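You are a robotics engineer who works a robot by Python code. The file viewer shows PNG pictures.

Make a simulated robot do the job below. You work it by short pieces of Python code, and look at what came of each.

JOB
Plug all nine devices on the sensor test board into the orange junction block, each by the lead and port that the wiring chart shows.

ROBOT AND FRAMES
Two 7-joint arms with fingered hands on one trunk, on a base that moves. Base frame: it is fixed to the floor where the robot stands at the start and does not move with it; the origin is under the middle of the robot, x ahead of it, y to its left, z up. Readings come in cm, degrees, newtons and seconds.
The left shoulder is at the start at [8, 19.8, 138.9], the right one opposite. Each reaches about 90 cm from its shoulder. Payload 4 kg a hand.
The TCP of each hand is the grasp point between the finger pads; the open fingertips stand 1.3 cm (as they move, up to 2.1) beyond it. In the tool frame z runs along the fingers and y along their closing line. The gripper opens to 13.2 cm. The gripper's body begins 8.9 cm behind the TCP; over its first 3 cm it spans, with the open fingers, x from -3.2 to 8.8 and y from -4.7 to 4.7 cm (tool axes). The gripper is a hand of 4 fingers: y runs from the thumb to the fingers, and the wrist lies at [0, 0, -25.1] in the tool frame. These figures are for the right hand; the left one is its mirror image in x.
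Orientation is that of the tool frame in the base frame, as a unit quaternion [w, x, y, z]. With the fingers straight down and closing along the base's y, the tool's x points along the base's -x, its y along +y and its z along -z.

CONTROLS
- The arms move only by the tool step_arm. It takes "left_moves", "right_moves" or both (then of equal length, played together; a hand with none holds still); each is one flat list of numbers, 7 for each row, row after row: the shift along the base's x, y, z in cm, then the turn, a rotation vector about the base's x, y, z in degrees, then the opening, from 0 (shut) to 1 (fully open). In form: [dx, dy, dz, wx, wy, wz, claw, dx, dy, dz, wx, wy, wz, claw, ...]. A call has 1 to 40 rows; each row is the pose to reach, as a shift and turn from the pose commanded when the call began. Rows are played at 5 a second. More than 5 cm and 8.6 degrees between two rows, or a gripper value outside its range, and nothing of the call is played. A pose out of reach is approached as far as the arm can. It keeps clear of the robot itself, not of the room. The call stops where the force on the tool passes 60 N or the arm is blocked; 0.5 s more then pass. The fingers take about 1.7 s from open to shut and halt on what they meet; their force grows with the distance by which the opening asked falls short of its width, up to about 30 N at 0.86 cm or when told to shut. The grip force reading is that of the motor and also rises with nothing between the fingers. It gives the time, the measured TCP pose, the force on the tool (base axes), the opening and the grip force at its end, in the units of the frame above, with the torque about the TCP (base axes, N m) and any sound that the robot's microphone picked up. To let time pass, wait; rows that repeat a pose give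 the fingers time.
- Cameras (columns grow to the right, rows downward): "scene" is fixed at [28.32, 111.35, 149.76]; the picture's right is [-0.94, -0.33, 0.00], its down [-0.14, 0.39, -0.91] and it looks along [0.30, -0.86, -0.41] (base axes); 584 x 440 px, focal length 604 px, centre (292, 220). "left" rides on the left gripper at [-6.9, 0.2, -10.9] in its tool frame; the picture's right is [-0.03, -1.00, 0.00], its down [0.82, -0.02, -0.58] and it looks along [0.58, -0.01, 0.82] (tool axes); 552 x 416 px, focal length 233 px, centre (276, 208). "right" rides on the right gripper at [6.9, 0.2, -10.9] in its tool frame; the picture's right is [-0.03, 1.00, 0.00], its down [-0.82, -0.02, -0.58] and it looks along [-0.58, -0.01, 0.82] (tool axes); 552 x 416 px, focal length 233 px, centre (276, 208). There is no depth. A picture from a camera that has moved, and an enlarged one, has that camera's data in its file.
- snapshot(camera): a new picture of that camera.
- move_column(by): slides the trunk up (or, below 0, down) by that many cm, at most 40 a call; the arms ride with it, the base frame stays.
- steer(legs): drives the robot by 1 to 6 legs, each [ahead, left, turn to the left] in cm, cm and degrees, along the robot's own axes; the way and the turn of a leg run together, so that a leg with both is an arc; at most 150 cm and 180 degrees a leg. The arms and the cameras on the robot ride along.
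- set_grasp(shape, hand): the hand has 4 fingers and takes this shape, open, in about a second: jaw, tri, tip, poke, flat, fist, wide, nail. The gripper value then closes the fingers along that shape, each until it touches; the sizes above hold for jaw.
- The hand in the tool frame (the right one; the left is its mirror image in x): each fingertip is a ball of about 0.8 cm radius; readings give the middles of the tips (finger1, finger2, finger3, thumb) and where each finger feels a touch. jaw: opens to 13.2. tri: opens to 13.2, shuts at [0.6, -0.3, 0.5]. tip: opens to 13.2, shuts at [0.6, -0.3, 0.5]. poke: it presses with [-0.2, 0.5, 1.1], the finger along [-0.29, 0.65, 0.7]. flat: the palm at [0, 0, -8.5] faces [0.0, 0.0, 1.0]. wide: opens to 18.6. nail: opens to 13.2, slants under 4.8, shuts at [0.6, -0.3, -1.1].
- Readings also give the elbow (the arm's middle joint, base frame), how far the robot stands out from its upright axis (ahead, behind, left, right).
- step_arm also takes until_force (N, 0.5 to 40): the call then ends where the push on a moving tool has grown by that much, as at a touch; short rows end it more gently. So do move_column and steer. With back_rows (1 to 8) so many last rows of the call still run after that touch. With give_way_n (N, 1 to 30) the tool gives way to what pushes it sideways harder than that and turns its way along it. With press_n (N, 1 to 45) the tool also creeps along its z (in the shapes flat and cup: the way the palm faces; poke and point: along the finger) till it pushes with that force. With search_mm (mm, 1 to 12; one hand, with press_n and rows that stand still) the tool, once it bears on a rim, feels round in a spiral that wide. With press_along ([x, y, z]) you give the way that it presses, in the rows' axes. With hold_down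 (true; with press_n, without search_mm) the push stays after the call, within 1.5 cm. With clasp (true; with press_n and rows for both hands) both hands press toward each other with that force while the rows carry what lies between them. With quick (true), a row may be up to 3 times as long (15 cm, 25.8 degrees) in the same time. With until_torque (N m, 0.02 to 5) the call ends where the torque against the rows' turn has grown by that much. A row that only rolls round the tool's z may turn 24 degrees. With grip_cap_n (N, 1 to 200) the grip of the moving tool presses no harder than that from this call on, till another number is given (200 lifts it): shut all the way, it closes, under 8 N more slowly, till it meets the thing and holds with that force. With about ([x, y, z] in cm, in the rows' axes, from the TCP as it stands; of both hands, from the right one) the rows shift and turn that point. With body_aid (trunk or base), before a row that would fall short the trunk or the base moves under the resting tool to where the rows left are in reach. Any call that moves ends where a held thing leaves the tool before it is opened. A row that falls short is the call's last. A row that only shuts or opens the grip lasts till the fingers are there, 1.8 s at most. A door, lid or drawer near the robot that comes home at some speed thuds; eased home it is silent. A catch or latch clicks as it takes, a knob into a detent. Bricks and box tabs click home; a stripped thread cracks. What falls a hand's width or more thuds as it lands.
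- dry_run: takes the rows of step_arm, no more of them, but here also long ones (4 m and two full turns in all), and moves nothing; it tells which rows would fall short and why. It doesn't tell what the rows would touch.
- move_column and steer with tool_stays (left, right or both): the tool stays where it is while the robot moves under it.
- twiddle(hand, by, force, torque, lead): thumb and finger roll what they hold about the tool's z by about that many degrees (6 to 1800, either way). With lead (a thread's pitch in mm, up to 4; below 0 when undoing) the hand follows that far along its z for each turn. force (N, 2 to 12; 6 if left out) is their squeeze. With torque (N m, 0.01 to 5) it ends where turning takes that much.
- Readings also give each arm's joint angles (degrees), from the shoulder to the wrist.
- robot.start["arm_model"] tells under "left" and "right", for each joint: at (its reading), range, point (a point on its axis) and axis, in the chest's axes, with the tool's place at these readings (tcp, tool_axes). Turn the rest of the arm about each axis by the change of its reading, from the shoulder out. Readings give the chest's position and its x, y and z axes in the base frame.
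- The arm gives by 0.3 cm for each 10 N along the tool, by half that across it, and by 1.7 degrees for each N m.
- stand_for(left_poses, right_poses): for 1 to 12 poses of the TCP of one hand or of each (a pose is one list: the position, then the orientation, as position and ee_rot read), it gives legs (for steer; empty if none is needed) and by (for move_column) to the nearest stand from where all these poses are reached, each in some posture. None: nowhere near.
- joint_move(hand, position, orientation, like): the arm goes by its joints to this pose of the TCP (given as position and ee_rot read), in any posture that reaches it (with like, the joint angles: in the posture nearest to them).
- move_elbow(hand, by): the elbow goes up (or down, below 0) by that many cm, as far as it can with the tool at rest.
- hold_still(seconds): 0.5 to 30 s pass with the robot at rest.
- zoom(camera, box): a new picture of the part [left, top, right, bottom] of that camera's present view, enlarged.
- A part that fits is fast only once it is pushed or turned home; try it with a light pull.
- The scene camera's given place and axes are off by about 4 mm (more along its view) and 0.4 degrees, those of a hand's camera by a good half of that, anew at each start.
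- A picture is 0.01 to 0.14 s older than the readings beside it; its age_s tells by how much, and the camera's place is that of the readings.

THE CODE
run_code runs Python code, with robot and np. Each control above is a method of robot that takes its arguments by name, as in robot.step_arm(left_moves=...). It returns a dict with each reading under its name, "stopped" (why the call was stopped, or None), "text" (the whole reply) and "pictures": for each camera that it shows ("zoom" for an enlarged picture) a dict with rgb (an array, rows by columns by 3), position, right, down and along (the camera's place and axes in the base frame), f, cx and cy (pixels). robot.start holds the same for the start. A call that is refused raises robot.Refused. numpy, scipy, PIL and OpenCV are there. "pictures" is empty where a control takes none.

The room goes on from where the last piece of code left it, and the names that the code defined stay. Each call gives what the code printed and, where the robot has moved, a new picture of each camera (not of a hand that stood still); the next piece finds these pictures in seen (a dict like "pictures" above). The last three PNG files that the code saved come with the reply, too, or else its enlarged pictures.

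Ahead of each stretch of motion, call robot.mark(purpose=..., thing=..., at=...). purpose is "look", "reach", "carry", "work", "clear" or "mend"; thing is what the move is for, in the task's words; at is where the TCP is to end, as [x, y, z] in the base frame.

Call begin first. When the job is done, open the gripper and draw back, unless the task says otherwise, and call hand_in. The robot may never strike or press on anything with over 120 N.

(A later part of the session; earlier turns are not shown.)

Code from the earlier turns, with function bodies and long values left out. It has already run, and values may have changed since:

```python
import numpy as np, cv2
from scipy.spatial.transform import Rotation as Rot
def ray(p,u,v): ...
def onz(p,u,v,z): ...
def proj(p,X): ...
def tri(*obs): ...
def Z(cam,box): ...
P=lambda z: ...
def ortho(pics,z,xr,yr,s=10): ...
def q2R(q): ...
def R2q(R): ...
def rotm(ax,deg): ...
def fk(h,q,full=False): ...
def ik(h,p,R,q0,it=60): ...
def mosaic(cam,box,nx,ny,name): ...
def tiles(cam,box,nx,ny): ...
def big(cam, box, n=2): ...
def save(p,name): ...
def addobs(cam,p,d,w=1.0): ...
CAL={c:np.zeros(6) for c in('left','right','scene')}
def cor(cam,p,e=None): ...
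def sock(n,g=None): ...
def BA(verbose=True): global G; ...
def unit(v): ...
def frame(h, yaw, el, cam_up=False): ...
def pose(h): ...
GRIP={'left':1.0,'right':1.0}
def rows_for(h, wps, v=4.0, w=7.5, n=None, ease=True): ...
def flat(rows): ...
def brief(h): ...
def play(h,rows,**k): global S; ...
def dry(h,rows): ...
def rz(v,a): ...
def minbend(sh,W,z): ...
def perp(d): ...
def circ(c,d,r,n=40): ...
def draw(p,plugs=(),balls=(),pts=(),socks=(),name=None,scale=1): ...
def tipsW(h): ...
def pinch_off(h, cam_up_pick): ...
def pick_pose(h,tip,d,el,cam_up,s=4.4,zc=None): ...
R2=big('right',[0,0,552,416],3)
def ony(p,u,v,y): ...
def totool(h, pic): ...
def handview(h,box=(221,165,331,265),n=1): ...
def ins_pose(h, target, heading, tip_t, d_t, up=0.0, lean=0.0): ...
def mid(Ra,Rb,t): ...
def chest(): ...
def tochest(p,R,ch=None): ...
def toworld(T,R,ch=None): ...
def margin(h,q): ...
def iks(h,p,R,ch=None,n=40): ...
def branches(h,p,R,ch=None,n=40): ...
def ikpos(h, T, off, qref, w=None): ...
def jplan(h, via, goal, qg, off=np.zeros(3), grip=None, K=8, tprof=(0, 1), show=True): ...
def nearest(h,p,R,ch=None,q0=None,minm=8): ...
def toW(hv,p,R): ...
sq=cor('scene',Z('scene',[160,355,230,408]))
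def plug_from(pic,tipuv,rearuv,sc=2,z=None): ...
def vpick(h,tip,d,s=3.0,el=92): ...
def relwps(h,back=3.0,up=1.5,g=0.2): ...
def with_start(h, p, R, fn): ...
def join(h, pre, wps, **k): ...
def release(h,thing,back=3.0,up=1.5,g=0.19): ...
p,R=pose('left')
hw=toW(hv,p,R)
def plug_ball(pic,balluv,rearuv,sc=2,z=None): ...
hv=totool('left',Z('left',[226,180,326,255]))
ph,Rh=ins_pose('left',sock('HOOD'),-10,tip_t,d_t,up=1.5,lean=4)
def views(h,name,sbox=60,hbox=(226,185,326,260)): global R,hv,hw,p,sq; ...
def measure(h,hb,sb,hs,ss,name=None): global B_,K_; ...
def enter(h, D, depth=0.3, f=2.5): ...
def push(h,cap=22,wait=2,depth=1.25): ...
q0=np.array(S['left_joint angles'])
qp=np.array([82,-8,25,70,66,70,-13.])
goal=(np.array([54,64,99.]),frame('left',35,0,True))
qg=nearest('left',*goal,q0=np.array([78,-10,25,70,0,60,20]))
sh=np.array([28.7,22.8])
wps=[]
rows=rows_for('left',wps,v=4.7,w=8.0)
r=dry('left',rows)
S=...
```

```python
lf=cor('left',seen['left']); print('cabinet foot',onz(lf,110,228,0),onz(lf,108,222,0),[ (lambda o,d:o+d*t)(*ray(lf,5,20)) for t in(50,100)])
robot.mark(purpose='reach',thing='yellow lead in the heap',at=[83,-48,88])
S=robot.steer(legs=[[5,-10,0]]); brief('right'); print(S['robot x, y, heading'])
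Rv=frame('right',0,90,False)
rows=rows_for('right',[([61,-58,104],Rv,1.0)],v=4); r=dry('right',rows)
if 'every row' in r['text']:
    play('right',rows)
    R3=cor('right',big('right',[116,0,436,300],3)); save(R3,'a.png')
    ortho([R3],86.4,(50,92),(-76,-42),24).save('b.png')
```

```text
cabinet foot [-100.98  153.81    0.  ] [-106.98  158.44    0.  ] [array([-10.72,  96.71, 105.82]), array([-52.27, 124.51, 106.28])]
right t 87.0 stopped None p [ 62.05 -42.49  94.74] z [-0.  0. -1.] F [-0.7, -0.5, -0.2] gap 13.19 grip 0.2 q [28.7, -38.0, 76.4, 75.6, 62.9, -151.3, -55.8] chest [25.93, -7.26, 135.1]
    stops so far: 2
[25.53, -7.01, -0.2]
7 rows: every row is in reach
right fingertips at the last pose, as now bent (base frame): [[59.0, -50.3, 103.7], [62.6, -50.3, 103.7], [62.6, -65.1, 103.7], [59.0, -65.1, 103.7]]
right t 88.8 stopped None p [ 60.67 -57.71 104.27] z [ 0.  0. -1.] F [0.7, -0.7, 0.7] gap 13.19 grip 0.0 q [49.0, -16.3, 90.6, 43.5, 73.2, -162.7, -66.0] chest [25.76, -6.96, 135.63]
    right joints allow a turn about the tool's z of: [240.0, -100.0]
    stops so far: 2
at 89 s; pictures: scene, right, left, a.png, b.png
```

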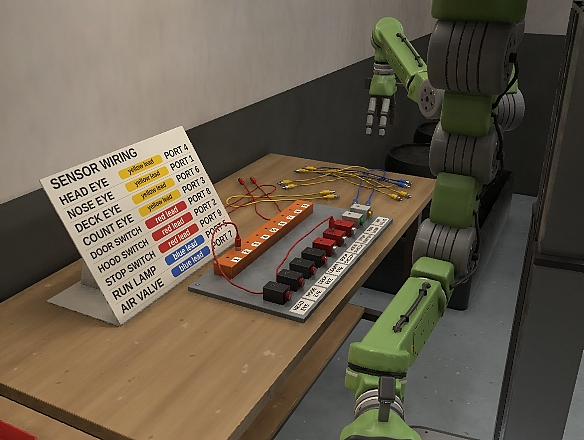

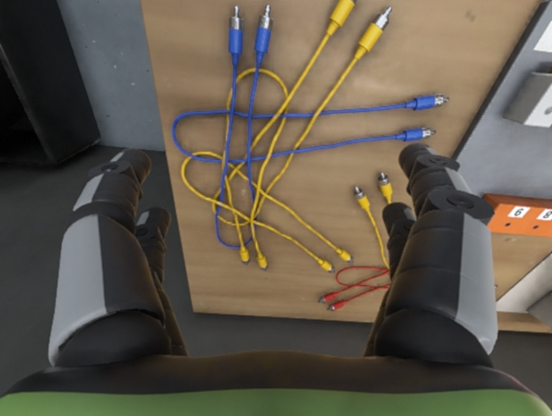

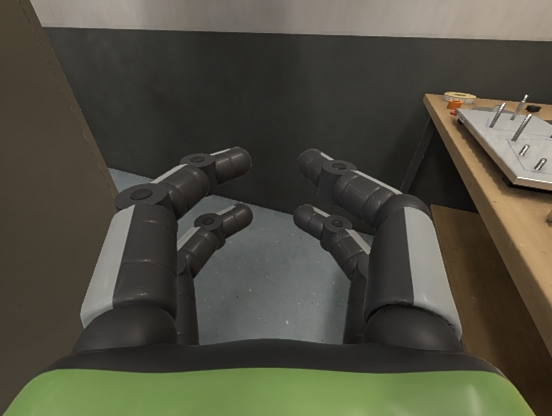

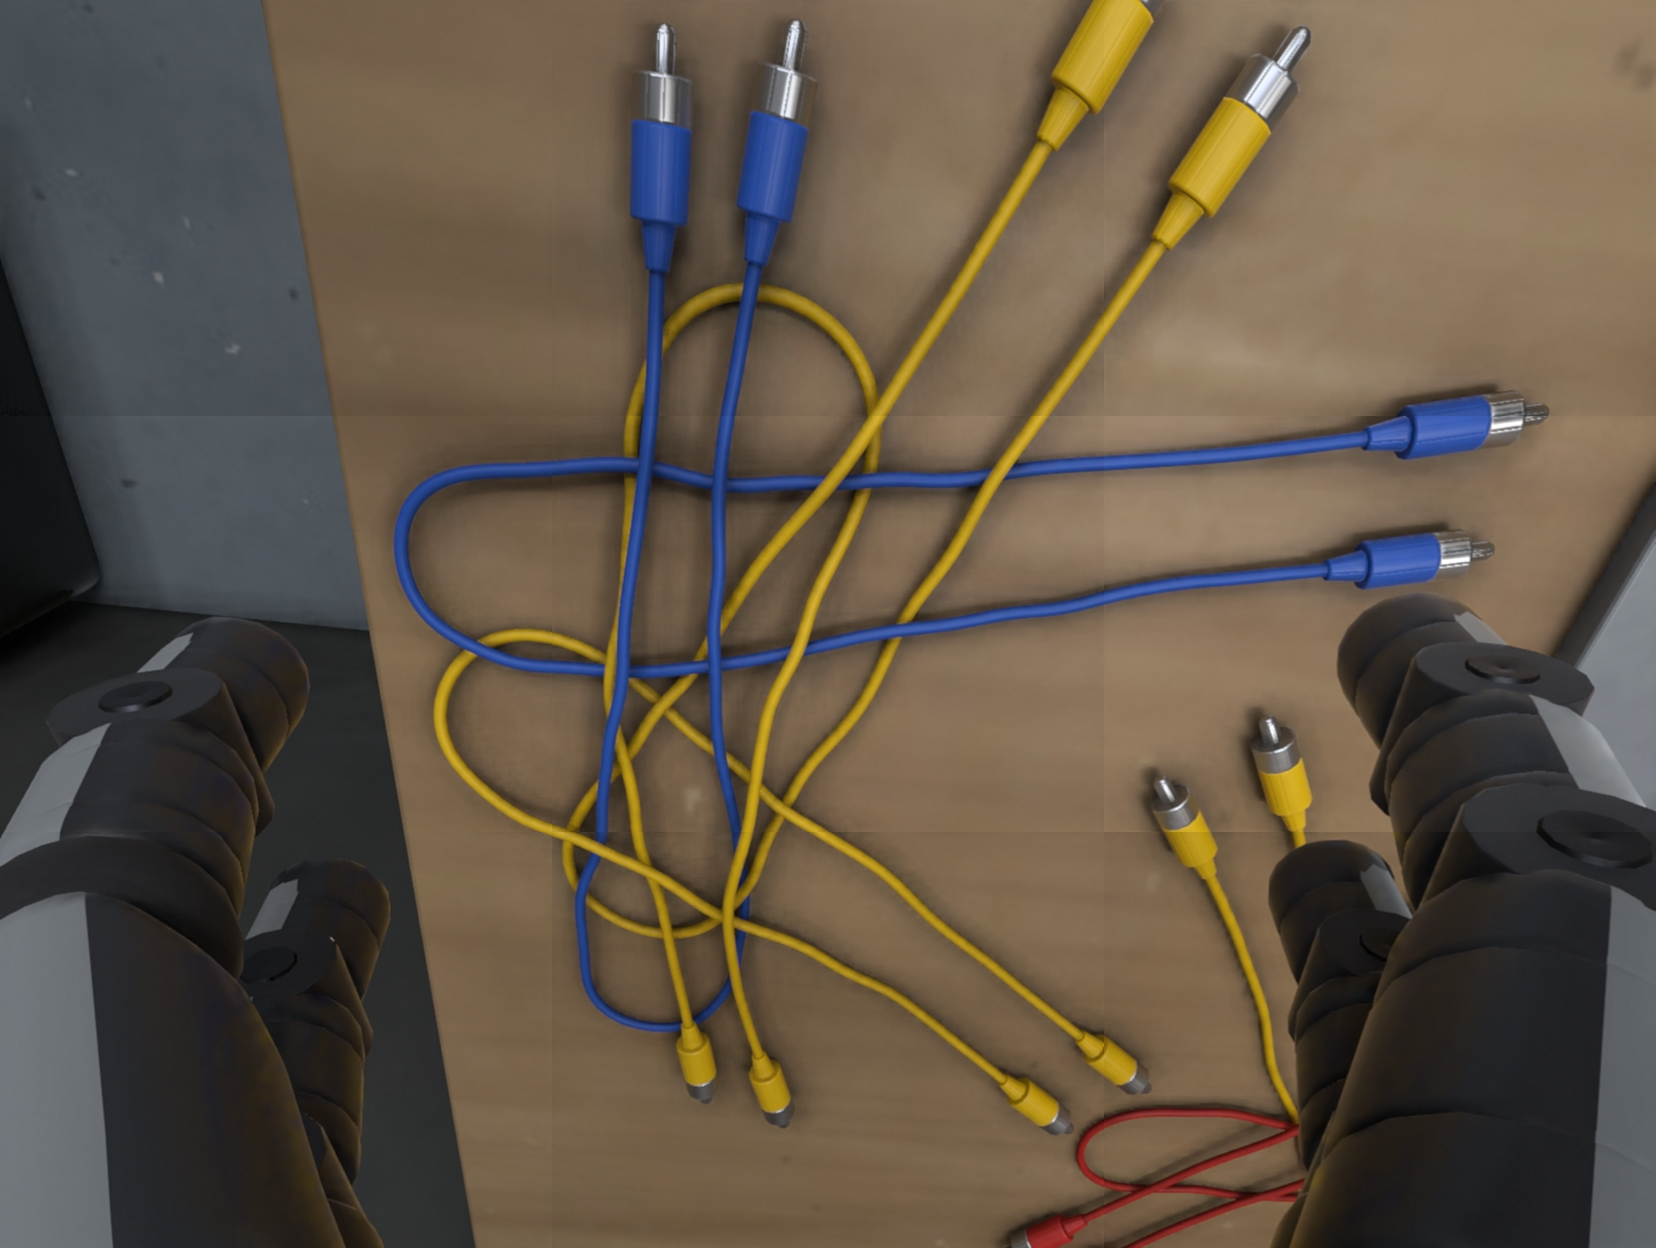

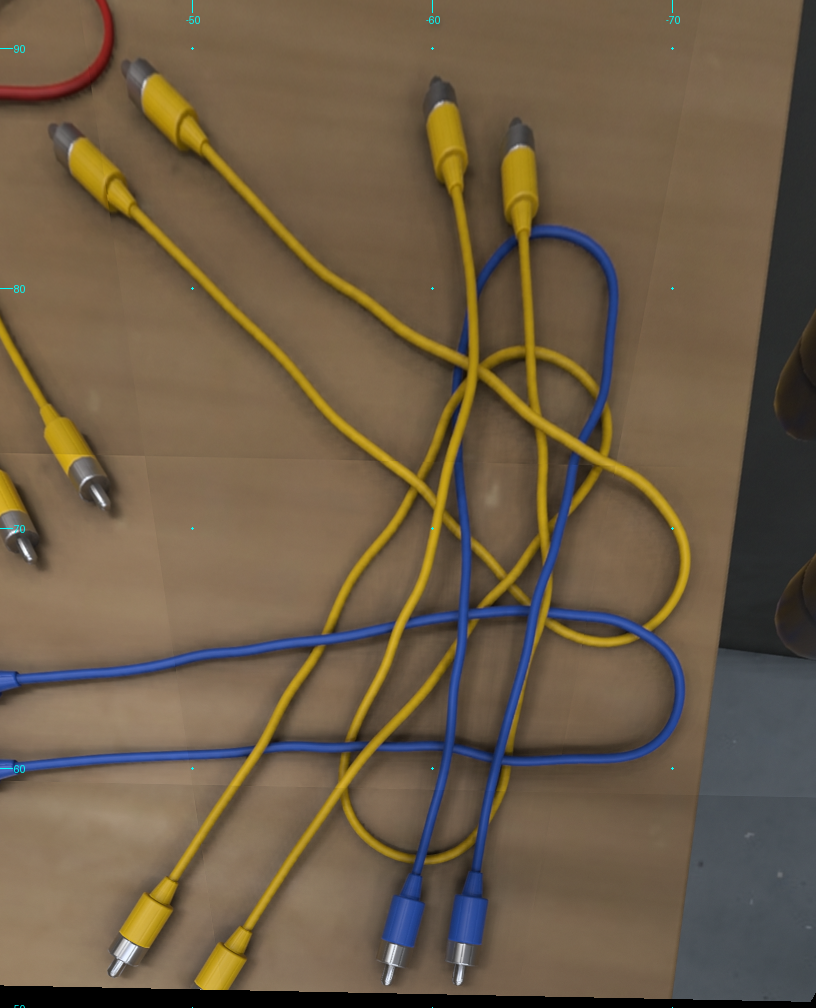

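```python
tipA,dA=plug_ball(cor('right',R2),(496,446),(580,545),sc=1)
def ikb(h,p,R,q0,ch=None):
    T,Rc=tochest(p,R,ch); q,e=ik(h,T,Rc,q0); return q if e<0.15 else None
def branch_pick(h,p,R,sign=-1,ch=None):
    sols=[q for q in iks(h,p,R,ch,60) if q[5]*sign>0]
    if not sols: return None
    return max(sols,key=lambda q:min(margin(h,q).min(),25)-0.1*abs(q[2]-45)-0.5*max(0,-q[1]-25))
def hoverview(h,tip,d,box=(226,160,326,235)):
    global hv,hw,p,R
    p,R=pose(h); hv=totool(h,Z(h,list(box))); hw=toW(hv,p,R); draw(hw,plugs=[(tip,d)],name='a.png',scale=2)
pg,Rg=vpick('right',tipA,dA)
qg=branch_pick('right',pg+[0,0,2.5],Rg); print(qg)
p,R=pose('right')
rows=rows_for('right',[(pg+[-2,-4,9],mid(R,Rg,0.8),0.3),(pg+[0,0,2.5],Rg,0.15)],v=4,w=8); r=dry('right',rows)
if 'every row' in r['text']:
    robot.mark(purpose='reach',thing='yellow lead for COUNT EYE, first plug',at=list(map(float,pg)))
    play('right',rows); hoverview('right',tipA,dA)
    draw(hv,balls=np.array(S['right_fingertips']),name='b.png',scale=2)
```

```text
len 4.60 tip [ 68.19 -43.53  86.67] heading -152.8
[  21.62   -7.61   46.37   70.87   54.81 -138.96   94.9 ]
21 rows: every row is in reach
right fingertips at the last pose, as now bent (base frame): [[77.6, -47.1, 89.4], [74.4, -48.8, 89.3], [67.6, -35.6, 89.3], [70.8, -34.0, 89.5]]
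right t 94.0 stopped None p [ 72.66 -41.4   89.92] z [ 0.02  0.02 -1.  ] F [-0.3, 0.6, -0.2] gap 2.01 grip 0.0 q [21.6, -21.0, 83.7, 34.9, 41.9, -119.1, 81.7] chest [25.81, -6.89, 134.8]
    right joints allow a turn about the tool's z of: [90.0, -270.0]
    stops so far: 2
at 94 s; pictures: scene, right, a.png, b.png
```

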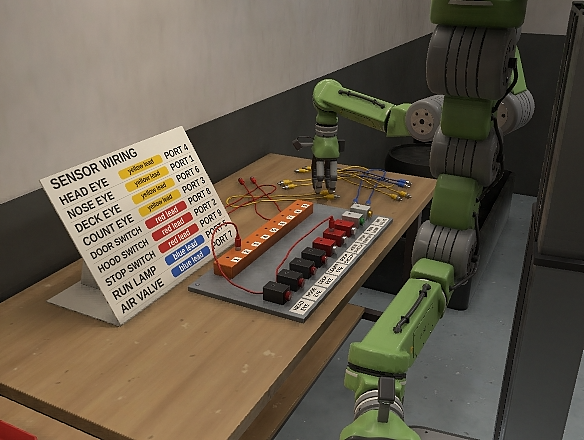

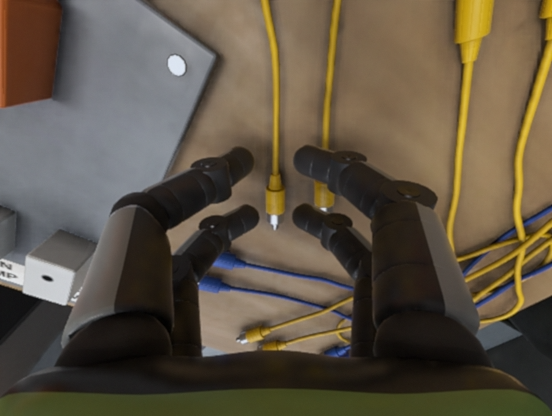

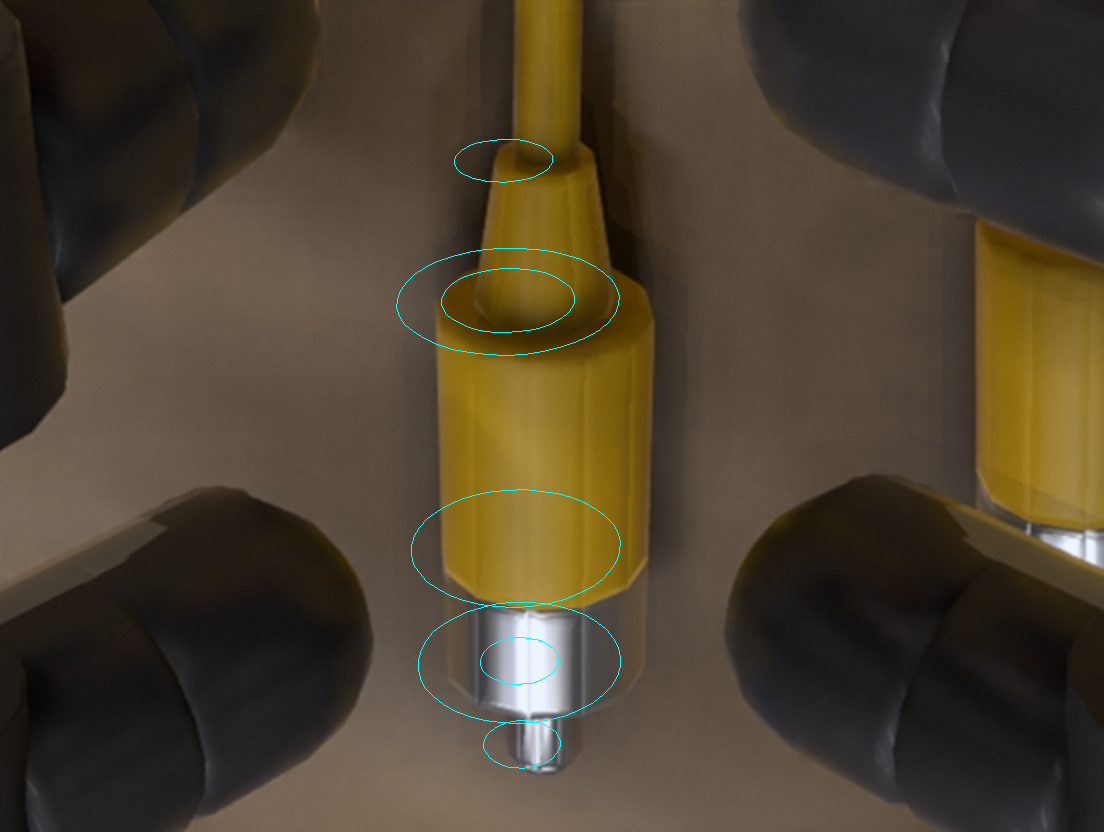

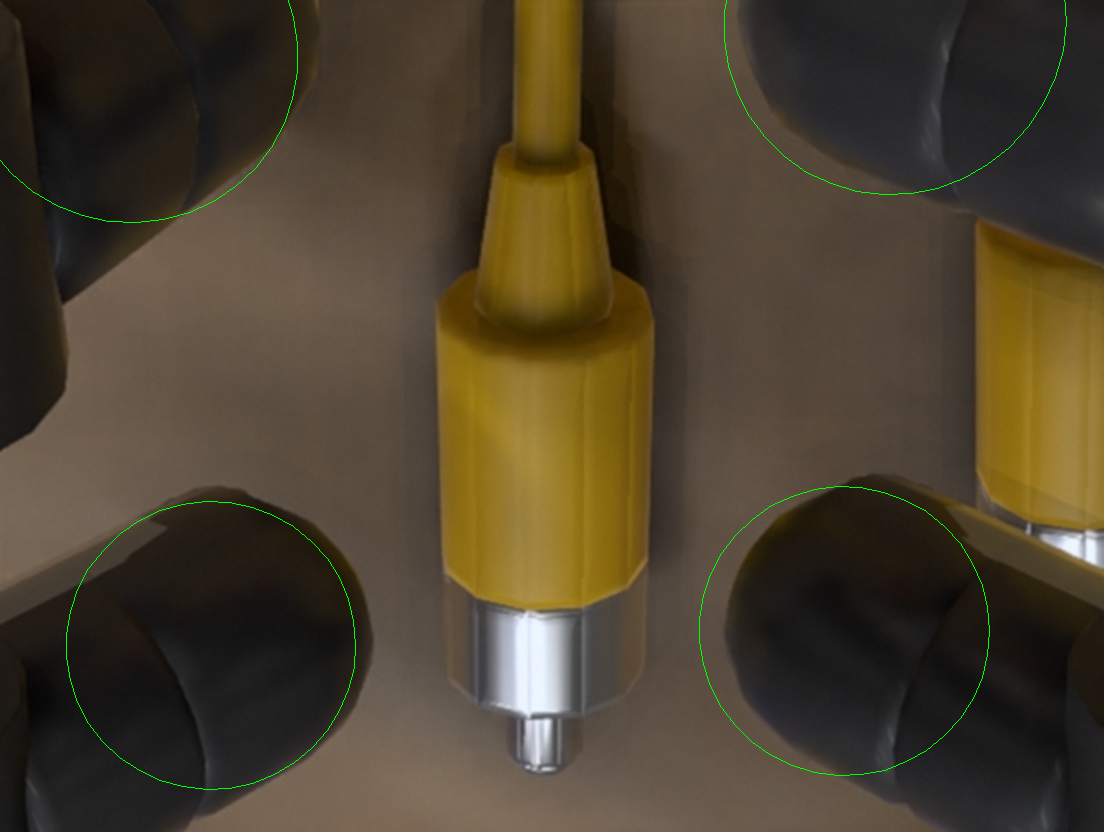

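```python
CAL['right'][0]-=0.11; CAL['right'][1]+=0.03
hv=totool('right',Z('right',[226,160,326,235])); hw=toW(hv,p,R)
def grab(h,tip,d,s=3.0,el=92,g=0.15,lift=True):
    global hv,p,R,pg,Rg
    pg,Rg=vpick(h,tip,d,s,el)
    play(h,rows_for(h,[(pg+[0,0,1.3],Rg,g),(pg+[0,0,0.25],Rg,g)],v=0.9,ease=False))
    if abs(S[h+'_ft_force'][2])>4: print('!! early contact'); return False
    play(h,[[0,0,0,0,0,0,g]]*3+[[0,0,0,0,0,0,0.0]]*6,press_n=4,grip_cap_n=7); print('at',pose(h)[0]-pg)
    if pose(h)[0][2]-pg[2]>0.3: print('!! stands high'); return False
    play(h,[[0,0,0,0,0,0,0.0]]*3,press_n=14); print('at',pose(h)[0]-pg,S[h+'_fingertips'])
    return True
TIP={'right':(np.array([-4.85,0,0.6]),unit([-1,0,-0.035]))}
def inhand(h,name='a.png'):
    global hv
    hv=totool(h,Z(h,[226,183,326,258])); draw(hv,plugs=[TIP[h]],name=name,scale=2)
def lift(h,thing,to,n=3):
    robot.mark(purpose='carry',thing=thing,at=list(map(float,sock(to)+[0,0,5])))
    play(h,[[0,0,0.9*i,0,0,0,0.0] for i in range(1,n+1)]); inhand(h)
tipA,dA=plug_ball(hw,(543,738),(546,160))
if grab('right',tipA,dA): lift('right','yellow lead, first plug to port 3',3)
else: inhand('right')
```

```text
len 4.73 tip [ 68.19 -43.56  86.67] heading -154.2
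right t 95.1 stopped None p [ 72.51 -41.39  87.74] z [ 0.04  0.02 -1.  ] F [0.1, 0.2, 0.4] gap 2.01 grip 0.1 q [21.9, -21.4, 80.9, 35.8, 39.9, -114.7, 80.2] chest [25.81, -6.9, 134.8]
    right joints allow a turn about the tool's z of: [90.0, -270.0]
    stops so far: 2
right t 97.8 stopped None p [ 72.54 -41.51  87.55] z [ 0.04  0.02 -1.  ] F [-0.2, 0.4, 4.2] gap 0.02 grip 6.8 q [21.9, -21.2, 80.4, 35.8, 39.5, -114.2, 79.9] chest [25.7, -6.83, 134.83]
    right_touch: [[1.4, 0.57, 1.66], [-1.8, 0.6, 0.62], [-1.93, -0.69, 0.61], -]
    right joints allow a turn about the tool's z of: [90.0, -270.0]
    stops so far: 2
at [ 0.04 -0.02  0.08]
right t 98.7 stopped None p [ 72.55 -41.53  87.52] z [ 0.04  0.02 -1.  ] F [-1.1, 0.7, 14.8] gap 0.02 grip 7.1 q [21.9, -21.1, 80.0, 35.9, 39.2, -113.7, 79.6] chest [25.52, -6.76, 134.9]
    right_touch: [[1.46, 0.57, 1.5], [-1.84, 0.68, 0.55], [-1.87, -0.81, 0.68], [1.35, -0.72, 1.5]]
    right joints allow a turn about the tool's z of: [90.0, -270.0]
    stops so far: 2
at [ 0.05 -0.04  0.05] [[1.85, 0.69, 0.57], [-1.76, 1.26, 0.51], [-1.79, -1.24, 0.52], [1.8, -0.45, 0.56]]
right t 99.7 stopped None p [ 72.5  -41.57  89.58] z [ 0.04  0.02 -1.  ] F [0.0, -0.3, 0.2] gap 0.02 grip 7.1 q [22.0, -22.1, 84.0, 35.2, 41.3, -117.5, 82.2] chest [25.7, -6.77, 134.76]
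    right_touch: [-, [-1.69, 0.65, 0.62], [-1.94, -0.66, 0.62], -]
    right joints allow a turn about the tool's z of: [90.0, -270.0]
    stops so far: 2
at 100 s; pictures: scene, right, a.png
```

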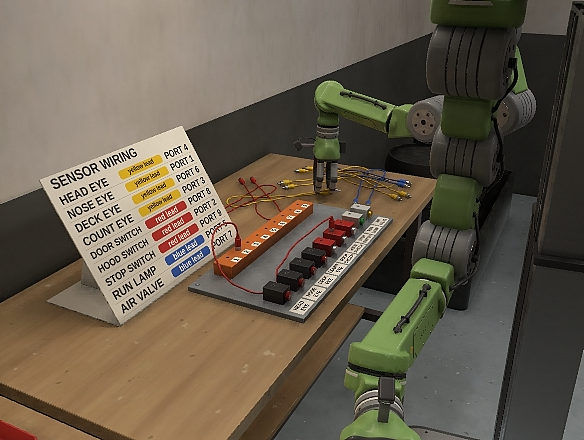

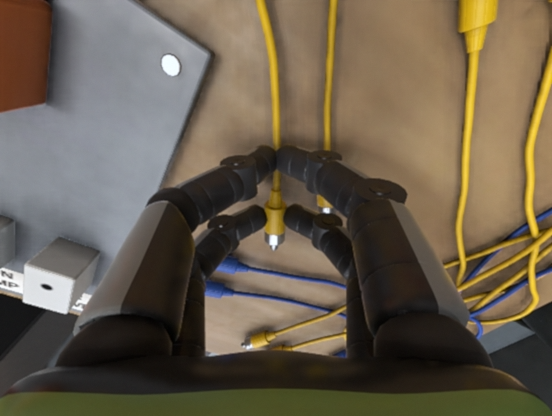

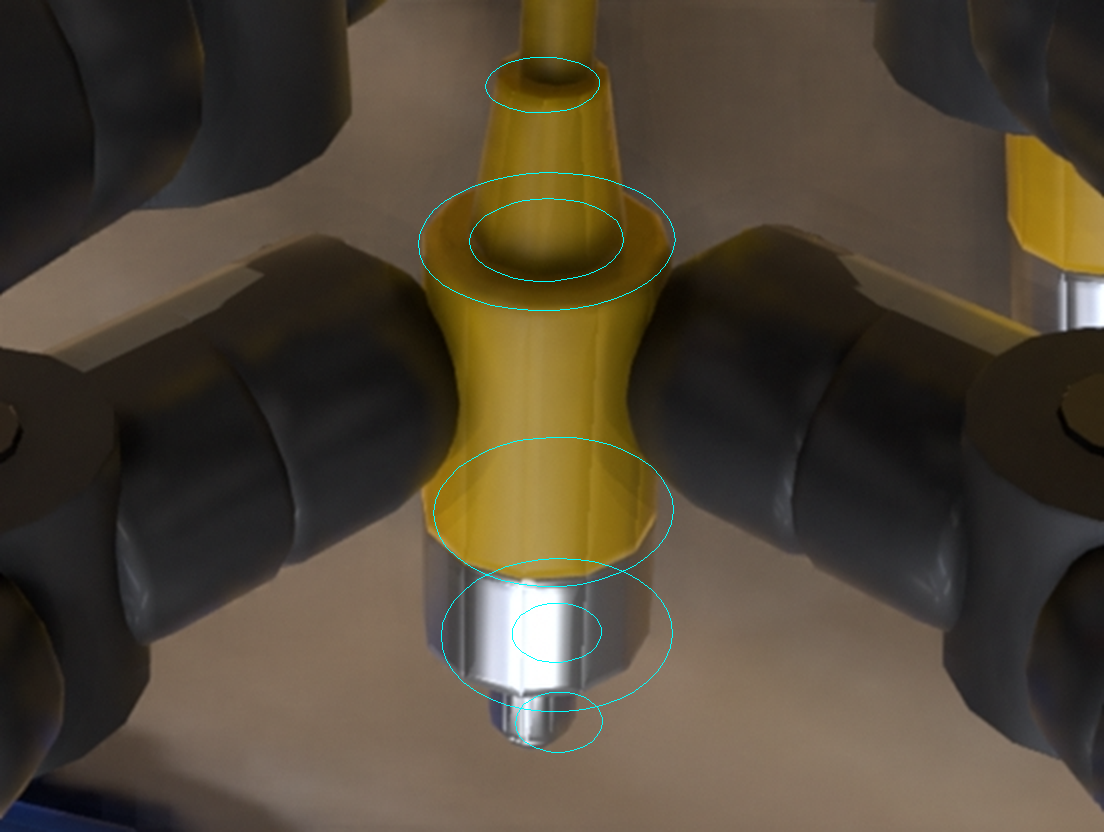

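```python
OFF={'right':np.array([-1.8,0,0.6]),'left':np.array([1.8,0,0.6])}
def plan_carry(h,name,heading,via,seed,up=1.5,lean=6,v=3.3,w=7.2,tprof=(0,1),show=True):
    global rows,qg,ph,Rh
    ph,Rh=ins_pose(h,sock(name),heading,*TIP[h],up=up,lean=lean)
    qg=nearest(h,ph,Rh,q0=np.array(seed,float)); print('goal',qg)
    wps=jplan(h,via,(ph,Rh),qg,off=OFF[h],tprof=tprof,show=show)
    rows=rows_for(h,wps,v=v,w=w); r=dry(h,rows); return 'every row' in r['text']
plan_carry('right',3,58,[[72,-38,95],[74,-24,98],[76,-9,98]],[-5,-15,50,50,120,-70,30])
```

```text
goal [ -7.41 -29.09  51.97  59.28 107.14 -59.     8.98]
0.12 [ 71.65 -39.63  93.68] z [ 0.31  0.11 -0.94] x [0.82 0.47 0.32] wrist [ 65.2  -41.61 118.55] elb [ 37.74 -28.47 114.23] [  26  -39   91   53   50 -111   73]
0.25 [ 72.45 -35.44  96.06] z [ 0.48  0.24 -0.85] x [0.69 0.5  0.53] wrist [ 61.41 -40.59 118.77] elb [ 34.35 -26.87 113.71] [  27  -50   91   65   58 -104   64]
0.38 [ 73.29 -29.36  97.53] z [ 0.56  0.39 -0.73] x [0.53 0.5  0.68] wrist [ 59.77 -38.53 117.45] elb [ 32.03 -25.76 113.74] [ 25 -57  91  69  66 -96  55]
0.50 [ 74.12 -23.08  98.  ] z [ 0.6   0.54 -0.59] x [0.38 0.46 0.8 ] wrist [ 59.47 -36.23 114.62] elb [ 30.75 -25.4  113.18] [ 21 -58  88  70  74 -89  46]
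0.62 [ 74.87 -16.9   98.  ] z [ 0.6   0.67 -0.43] x [0.22 0.38 0.9 ] wrist [ 59.78 -33.42 110.77] elb [ 30.07 -25.52 111.14] [ 15 -54  78  72  83 -81  36]
0.75 [ 75.68 -10.87  98.  ] z [ 0.58  0.77 -0.28] x [0.1  0.28 0.96] wrist [ 61.03 -30.09 106.94] elb [ 30.64 -26.05 109.22] [  8 -48  69  71  91 -74  27]
0.88 [76.77 -5.53 97.3 ] z [ 0.55  0.82 -0.15] x [0.03 0.16 0.99] wrist [ 62.8  -26.43 102.94] elb [ 32.39 -26.43 107.5 ] [  0 -39  61  67  99 -66  18]
17 rows: every row is in reach
right fingertips at the last pose, as now bent (base frame): [[79.0, -0.7, 98.2], [79.2, -1.3, 94.6], [77.1, 0.0, 94.6], [78.0, -0.1, 98.3]]
at 100 s; pictures: scene
```

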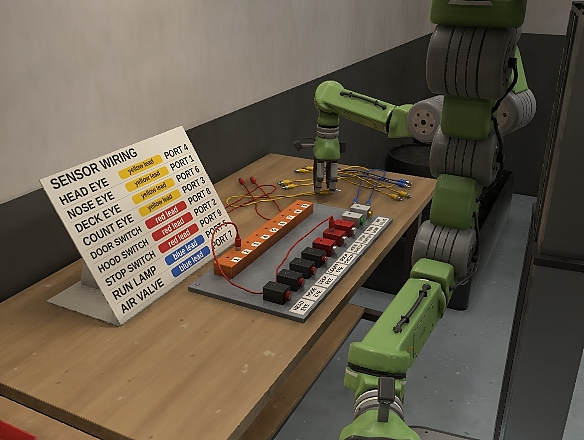

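```python
def plan_sl(h,goal,via,fr,off,grip=None,v=3.3,w=7.2,show=True):
    # via points for the tool point 'off', with the share of the turn made at each
    global rows
    p,R=pose(h); g0=GRIP[h]; g1=g0 if grip is None else grip; wps=[]
    for k,(x,f_) in enumerate(zip(via,fr)):
        Rw=mid(R,goal[1],f_) if np.isscalar(f_) else f_
        wps.append((np.array(x,float)-Rw@off,Rw,g0+(g1-g0)*(k+1)/(len(via)+1)))
    wps.append((goal[0],goal[1],g1)); rows=rows_for(h,wps,v=v,w=w)
    ok=simulate(h,rows,show); r=dry(h,rows); return ok and 'every row' in r['text']
def simulate(h,rows,show=True):
    p,R=pose(h); q=np.array(S[h+'_joint angles'],float); c_,C=chest(); ok=True
    for i,r_ in enumerate(rows):
        pi=p+r_[:3]; Ri=Rot.from_rotvec(np.radians(r_[3:6])).as_matrix()@R
        qn,e=ik(h,*tochest(pi,Ri),q); dq=np.abs(qn-q).max(); q=qn
        _,_,pts,_=fk(h,q,True); W=pi-25.1*Ri[:,2]; fl=''
        if q[1]<-40 and q[0]>-12: fl+=' FOLD'
        if e>0.3: fl+=' SHORT'
        if dq>25: fl+=' JUMP'
        if margin(h,q)[4:].min()<6: fl+=' LIM'
        if fl and show is not None or show and (i%3==2 or i==len(rows)-1): print(i+1,pi,'wrist',W,'elb',C@pts[3]+c_,np.round(q).astype(int),fl)
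        if 'FOLD' in fl or 'JUMP' in fl: ok=False
    return ok
ph,Rh=ins_pose('right',sock(3),58,*TIP['right'],up=1.5,lean=6)
plan_sl('right',(ph,Rh),[[73,-37,94],[76,-24,96.5],[78,-11,97.5]],[0.03,0.2,0.6],OFF['right'])
```

```text
3 [ 74.45 -36.62  94.56] wrist [ 72.75 -37.75 119.58] elb [ 43.37 -29.28 116.62] [  16  -23   92   34   47 -123   91] 
6 [ 76.68 -27.26  97.01] wrist [ 71.89 -31.47 121.29] elb [ 41.89 -27.53 116.  ] [   7  -29   93   43   52 -119   96] 
9 [ 77.94 -18.59  98.43] wrist [ 68.89 -27.76 119.98] elb [ 38.75 -26.62 114.14] [   2  -38   90   55   55 -104   89] 
11 [ 78.46 -13.54  99.13] wrist [ 66.72 -26.64 117.04] elb [ 36.35 -26.44 112.32] [  0 -42  84  63  59 -90  77]  FOLD
12 [ 78.56 -11.23  99.28] wrist [ 65.85 -26.12 114.99] elb [ 35.33 -26.41 111.35] [ -1 -42  80  66  63 -82  70]  FOLD
13 [78.55 -9.06 99.21] wrist [ 65.14 -25.59 112.51] elb [ 34.48 -26.4  110.33] [ -1 -42  76  67  67 -75  61]  FOLD
14 [78.51 -6.99 98.91] wrist [ 64.67 -24.99 109.62] elb [ 33.96 -26.4  109.24] [ -3 -41  70  68  73 -69  51]  FOLD
15 [78.41 -5.03 98.38] wrist [ 64.43 -24.29 106.38] elb [ 33.8  -26.4  108.07] [ -4 -38  64  67  81 -63  40] 
18 [77.93 -1.15 96.6 ] wrist [ 64.66 -22.38  98.35] elb [ 34.96 -26.24 105.35] [ -7 -27  47  63 106 -59  11] 
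18 rows: every row is in reach
right fingertips at the last pose, as now bent (base frame): [[79.0, -0.7, 98.2], [79.2, -1.3, 94.6], [77.1, 0.0, 94.6], [78.0, -0.1, 98.3]]
at 100 s; pictures: scene
```

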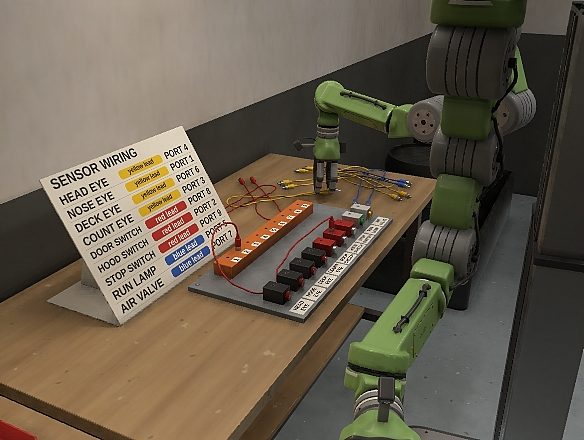

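```python
play('right',rows); views('right',3)
save(big('scene',[200,150,400,300],2),'c.png')
```

```text
right t 104.1 stopped None p [78.07 -0.91 96.42] z [ 0.53  0.84 -0.07] F [0.1, -0.6, -0.6] gap 0.02 grip 7.2 q [-8.2, -28.6, 50.1, 61.6, 106.1, -57.8, 9.7] chest [25.74, -6.89, 134.53]
    right_touch: [-, [-1.77, 0.64, 0.6], [-1.93, -0.64, 0.65], -]
    right joints allow a turn about the tool's z of: [180.0, -190.0]
    stops so far: 2
at 105 s; pictures: scene, right, a.png, b.png, c.png
```

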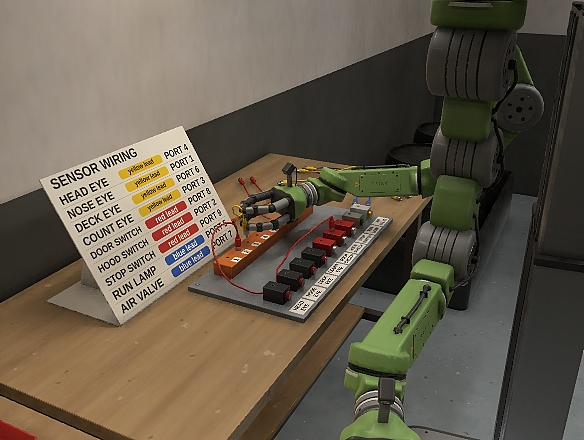

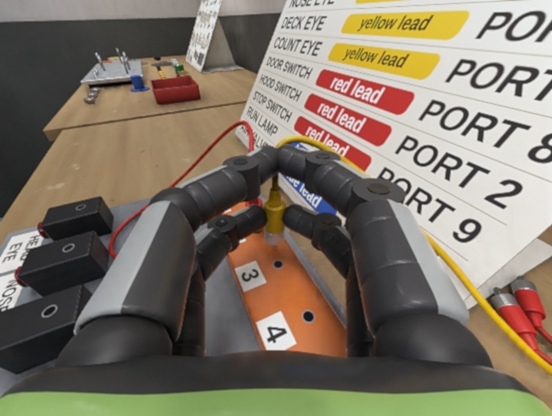

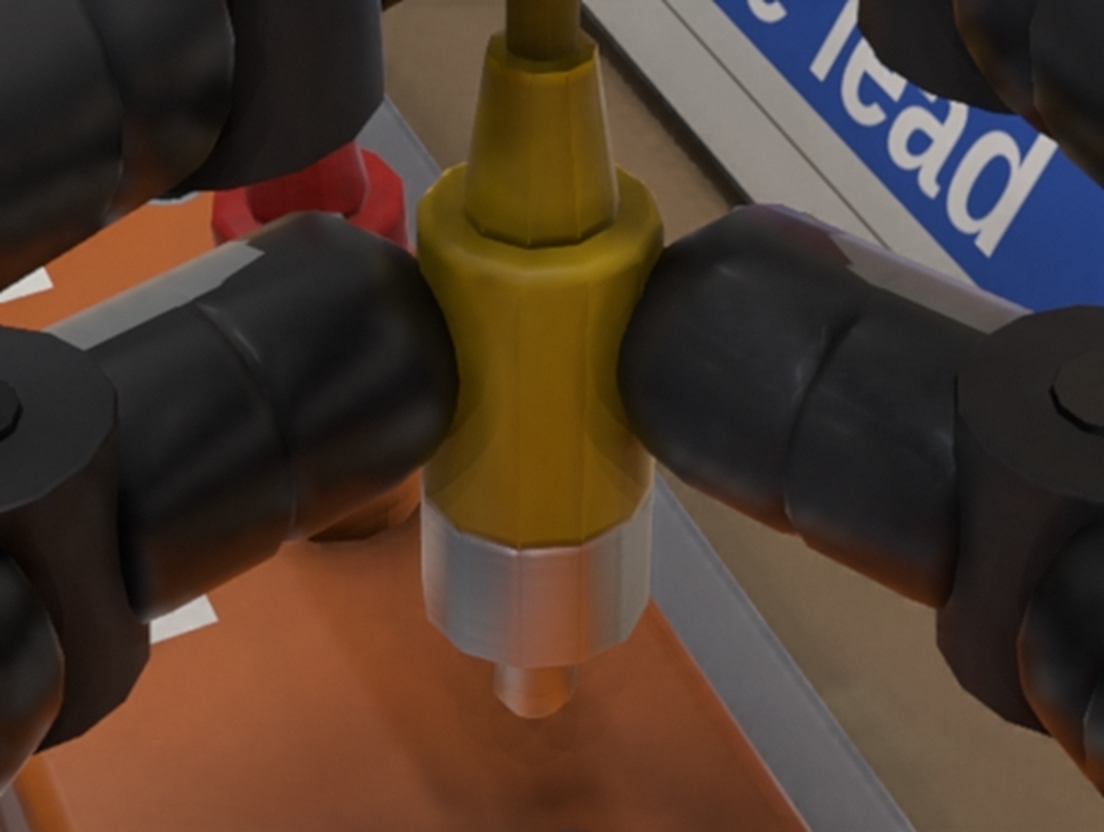

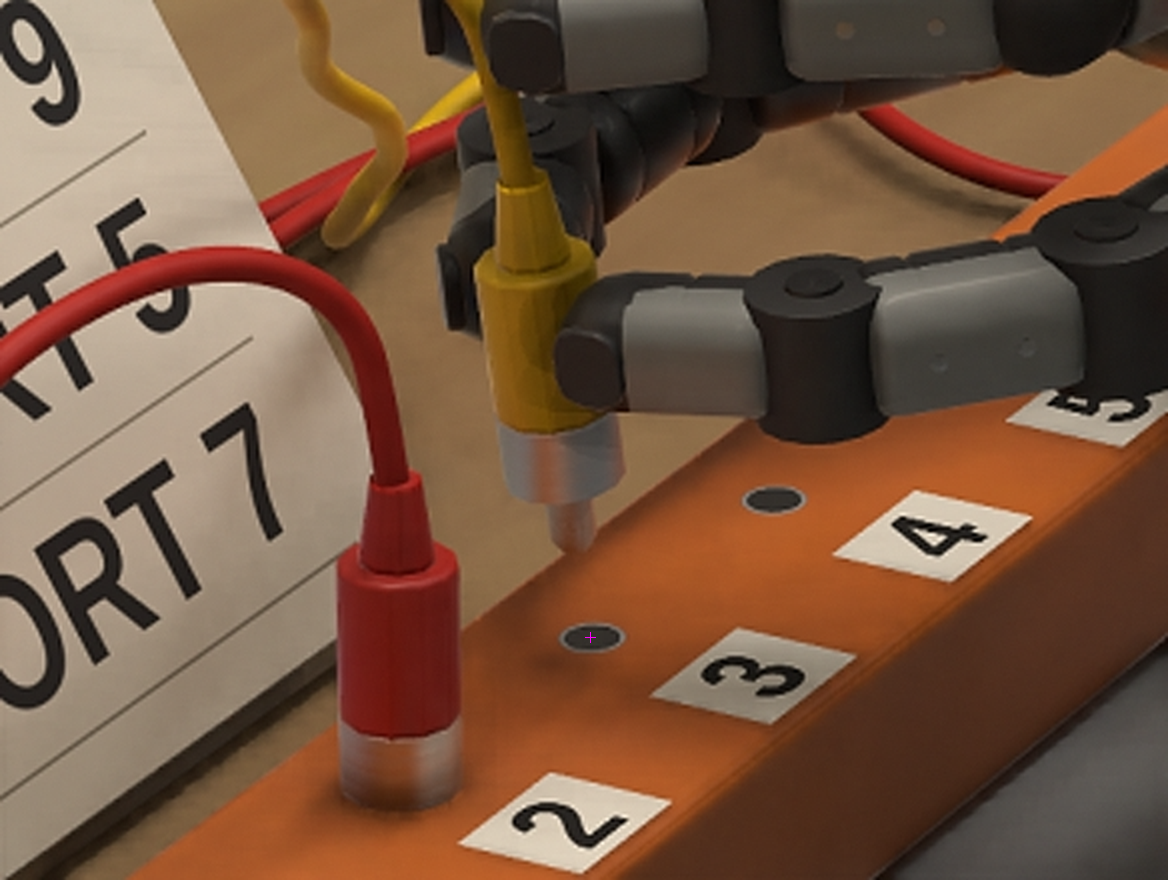

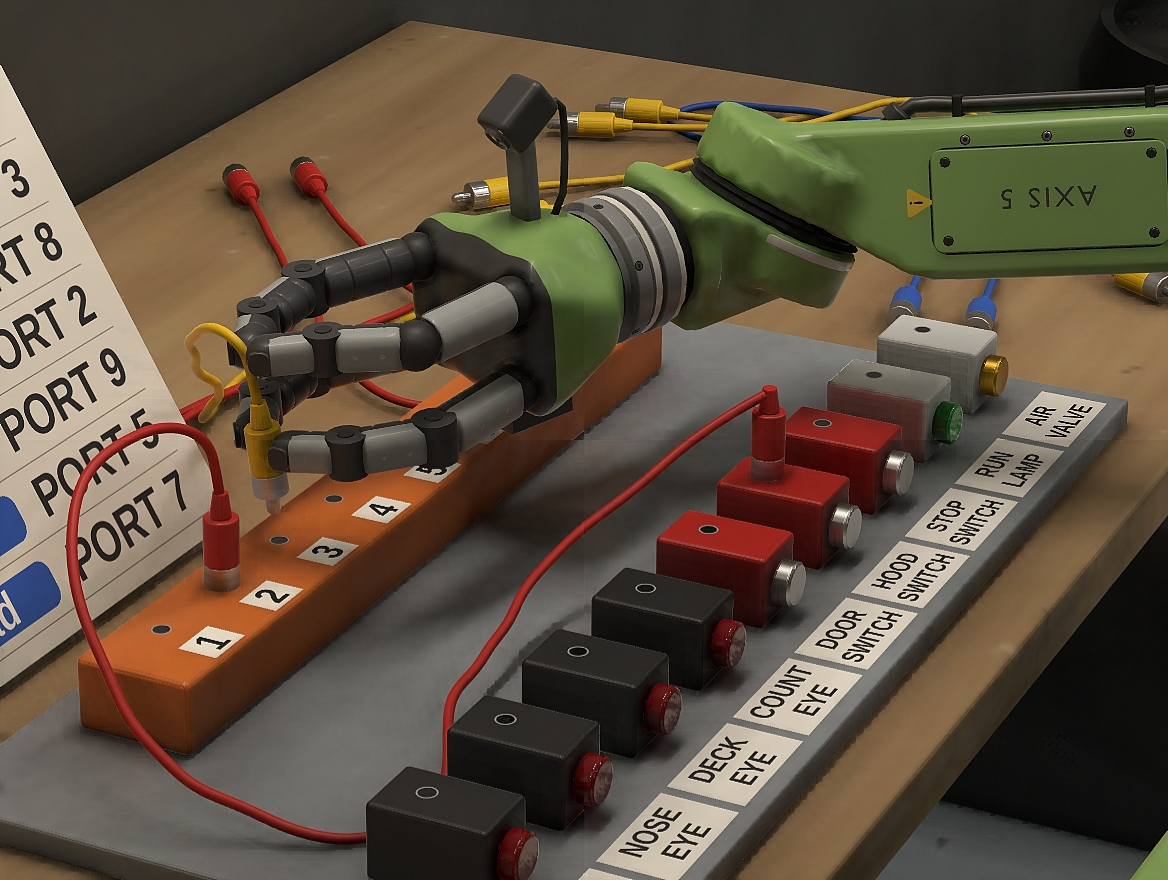

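```python
def views(h,name,sbox=60,hbox=(222,196,330,277)):
    global hv,hw,sq,p,R
    p,R=pose(h); hv=totool(h,Z(h,list(hbox))); hw=toW(hv,p,R); draw(hw,name='a.png',scale=2,pts=[sock(name)])
    u,v=proj(cor('scene',robot.start['pictures']['scene']),sock(name)+[0,0,2.5]); w=sbox*0.5
    sq=cor('scene',Z('scene',[u-w,v-w*.753,u+w,v+w*.753])); draw(sq,name='b.png',scale=2,pts=[sock(name)])
views('right',3)
```

```text
at 105 s; pictures: a.png, b.png
```

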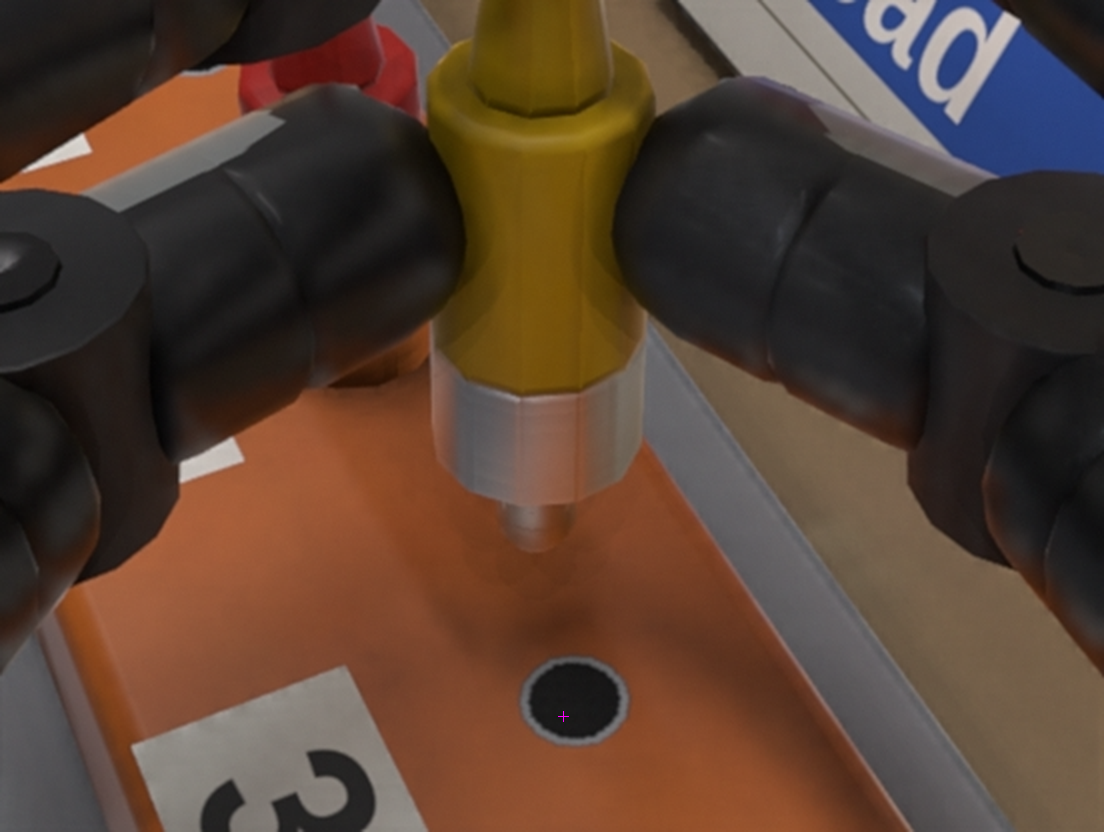

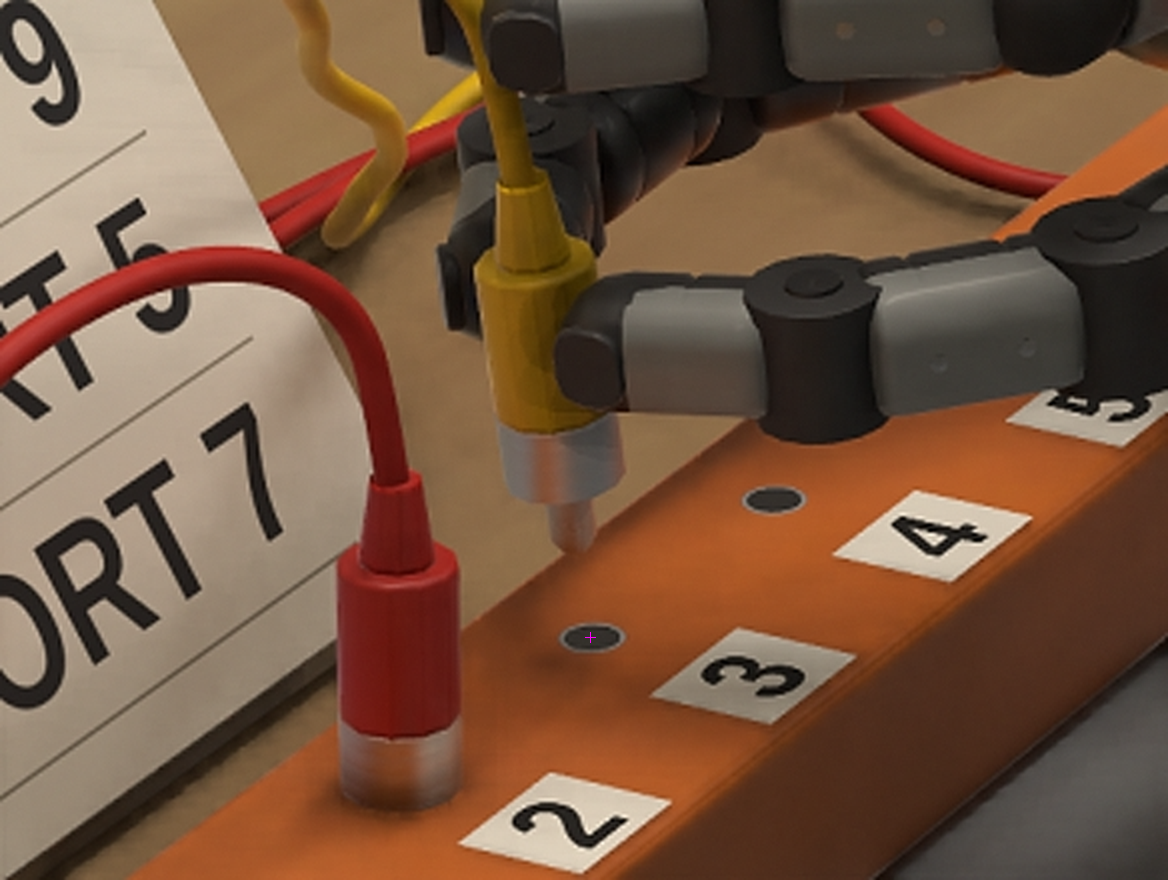

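```python
D=measure('right',(538,514),(573,532),(575,701),(592,637))
robot.mark(purpose='work',thing='plug the yellow lead into port 3',at=list(map(float,p+D+[0,0,-0.7])))
enter('right',D); views('right',3)
```

```text
ball [78.12 -0.47 91.8 ] [0.08, 0.08] tool [-4.58 -0.19  0.73] socket [78.11 -0.91 90.26] [0.07, 0.07] diff [-0.01 -0.44 -1.54]
right t 106.3 stopped None p [77.94 -1.41 94.94] z [ 0.53  0.85 -0.07] F [0.2, -0.4, 2.0] gap 0.02 grip 7.4 q [-7.5, -27.1, 47.8, 60.2, 108.1, -58.7, 7.1] chest [25.69, -6.89, 134.54]
    right_touch: [-, [-1.85, 0.65, 0.59], [-1.84, -0.63, 0.76], -]
    right joints allow a turn about the tool's z of: [190.0, -190.0]
    stops so far: 2
at 107 s; pictures: scene, right, a.png, b.png
```

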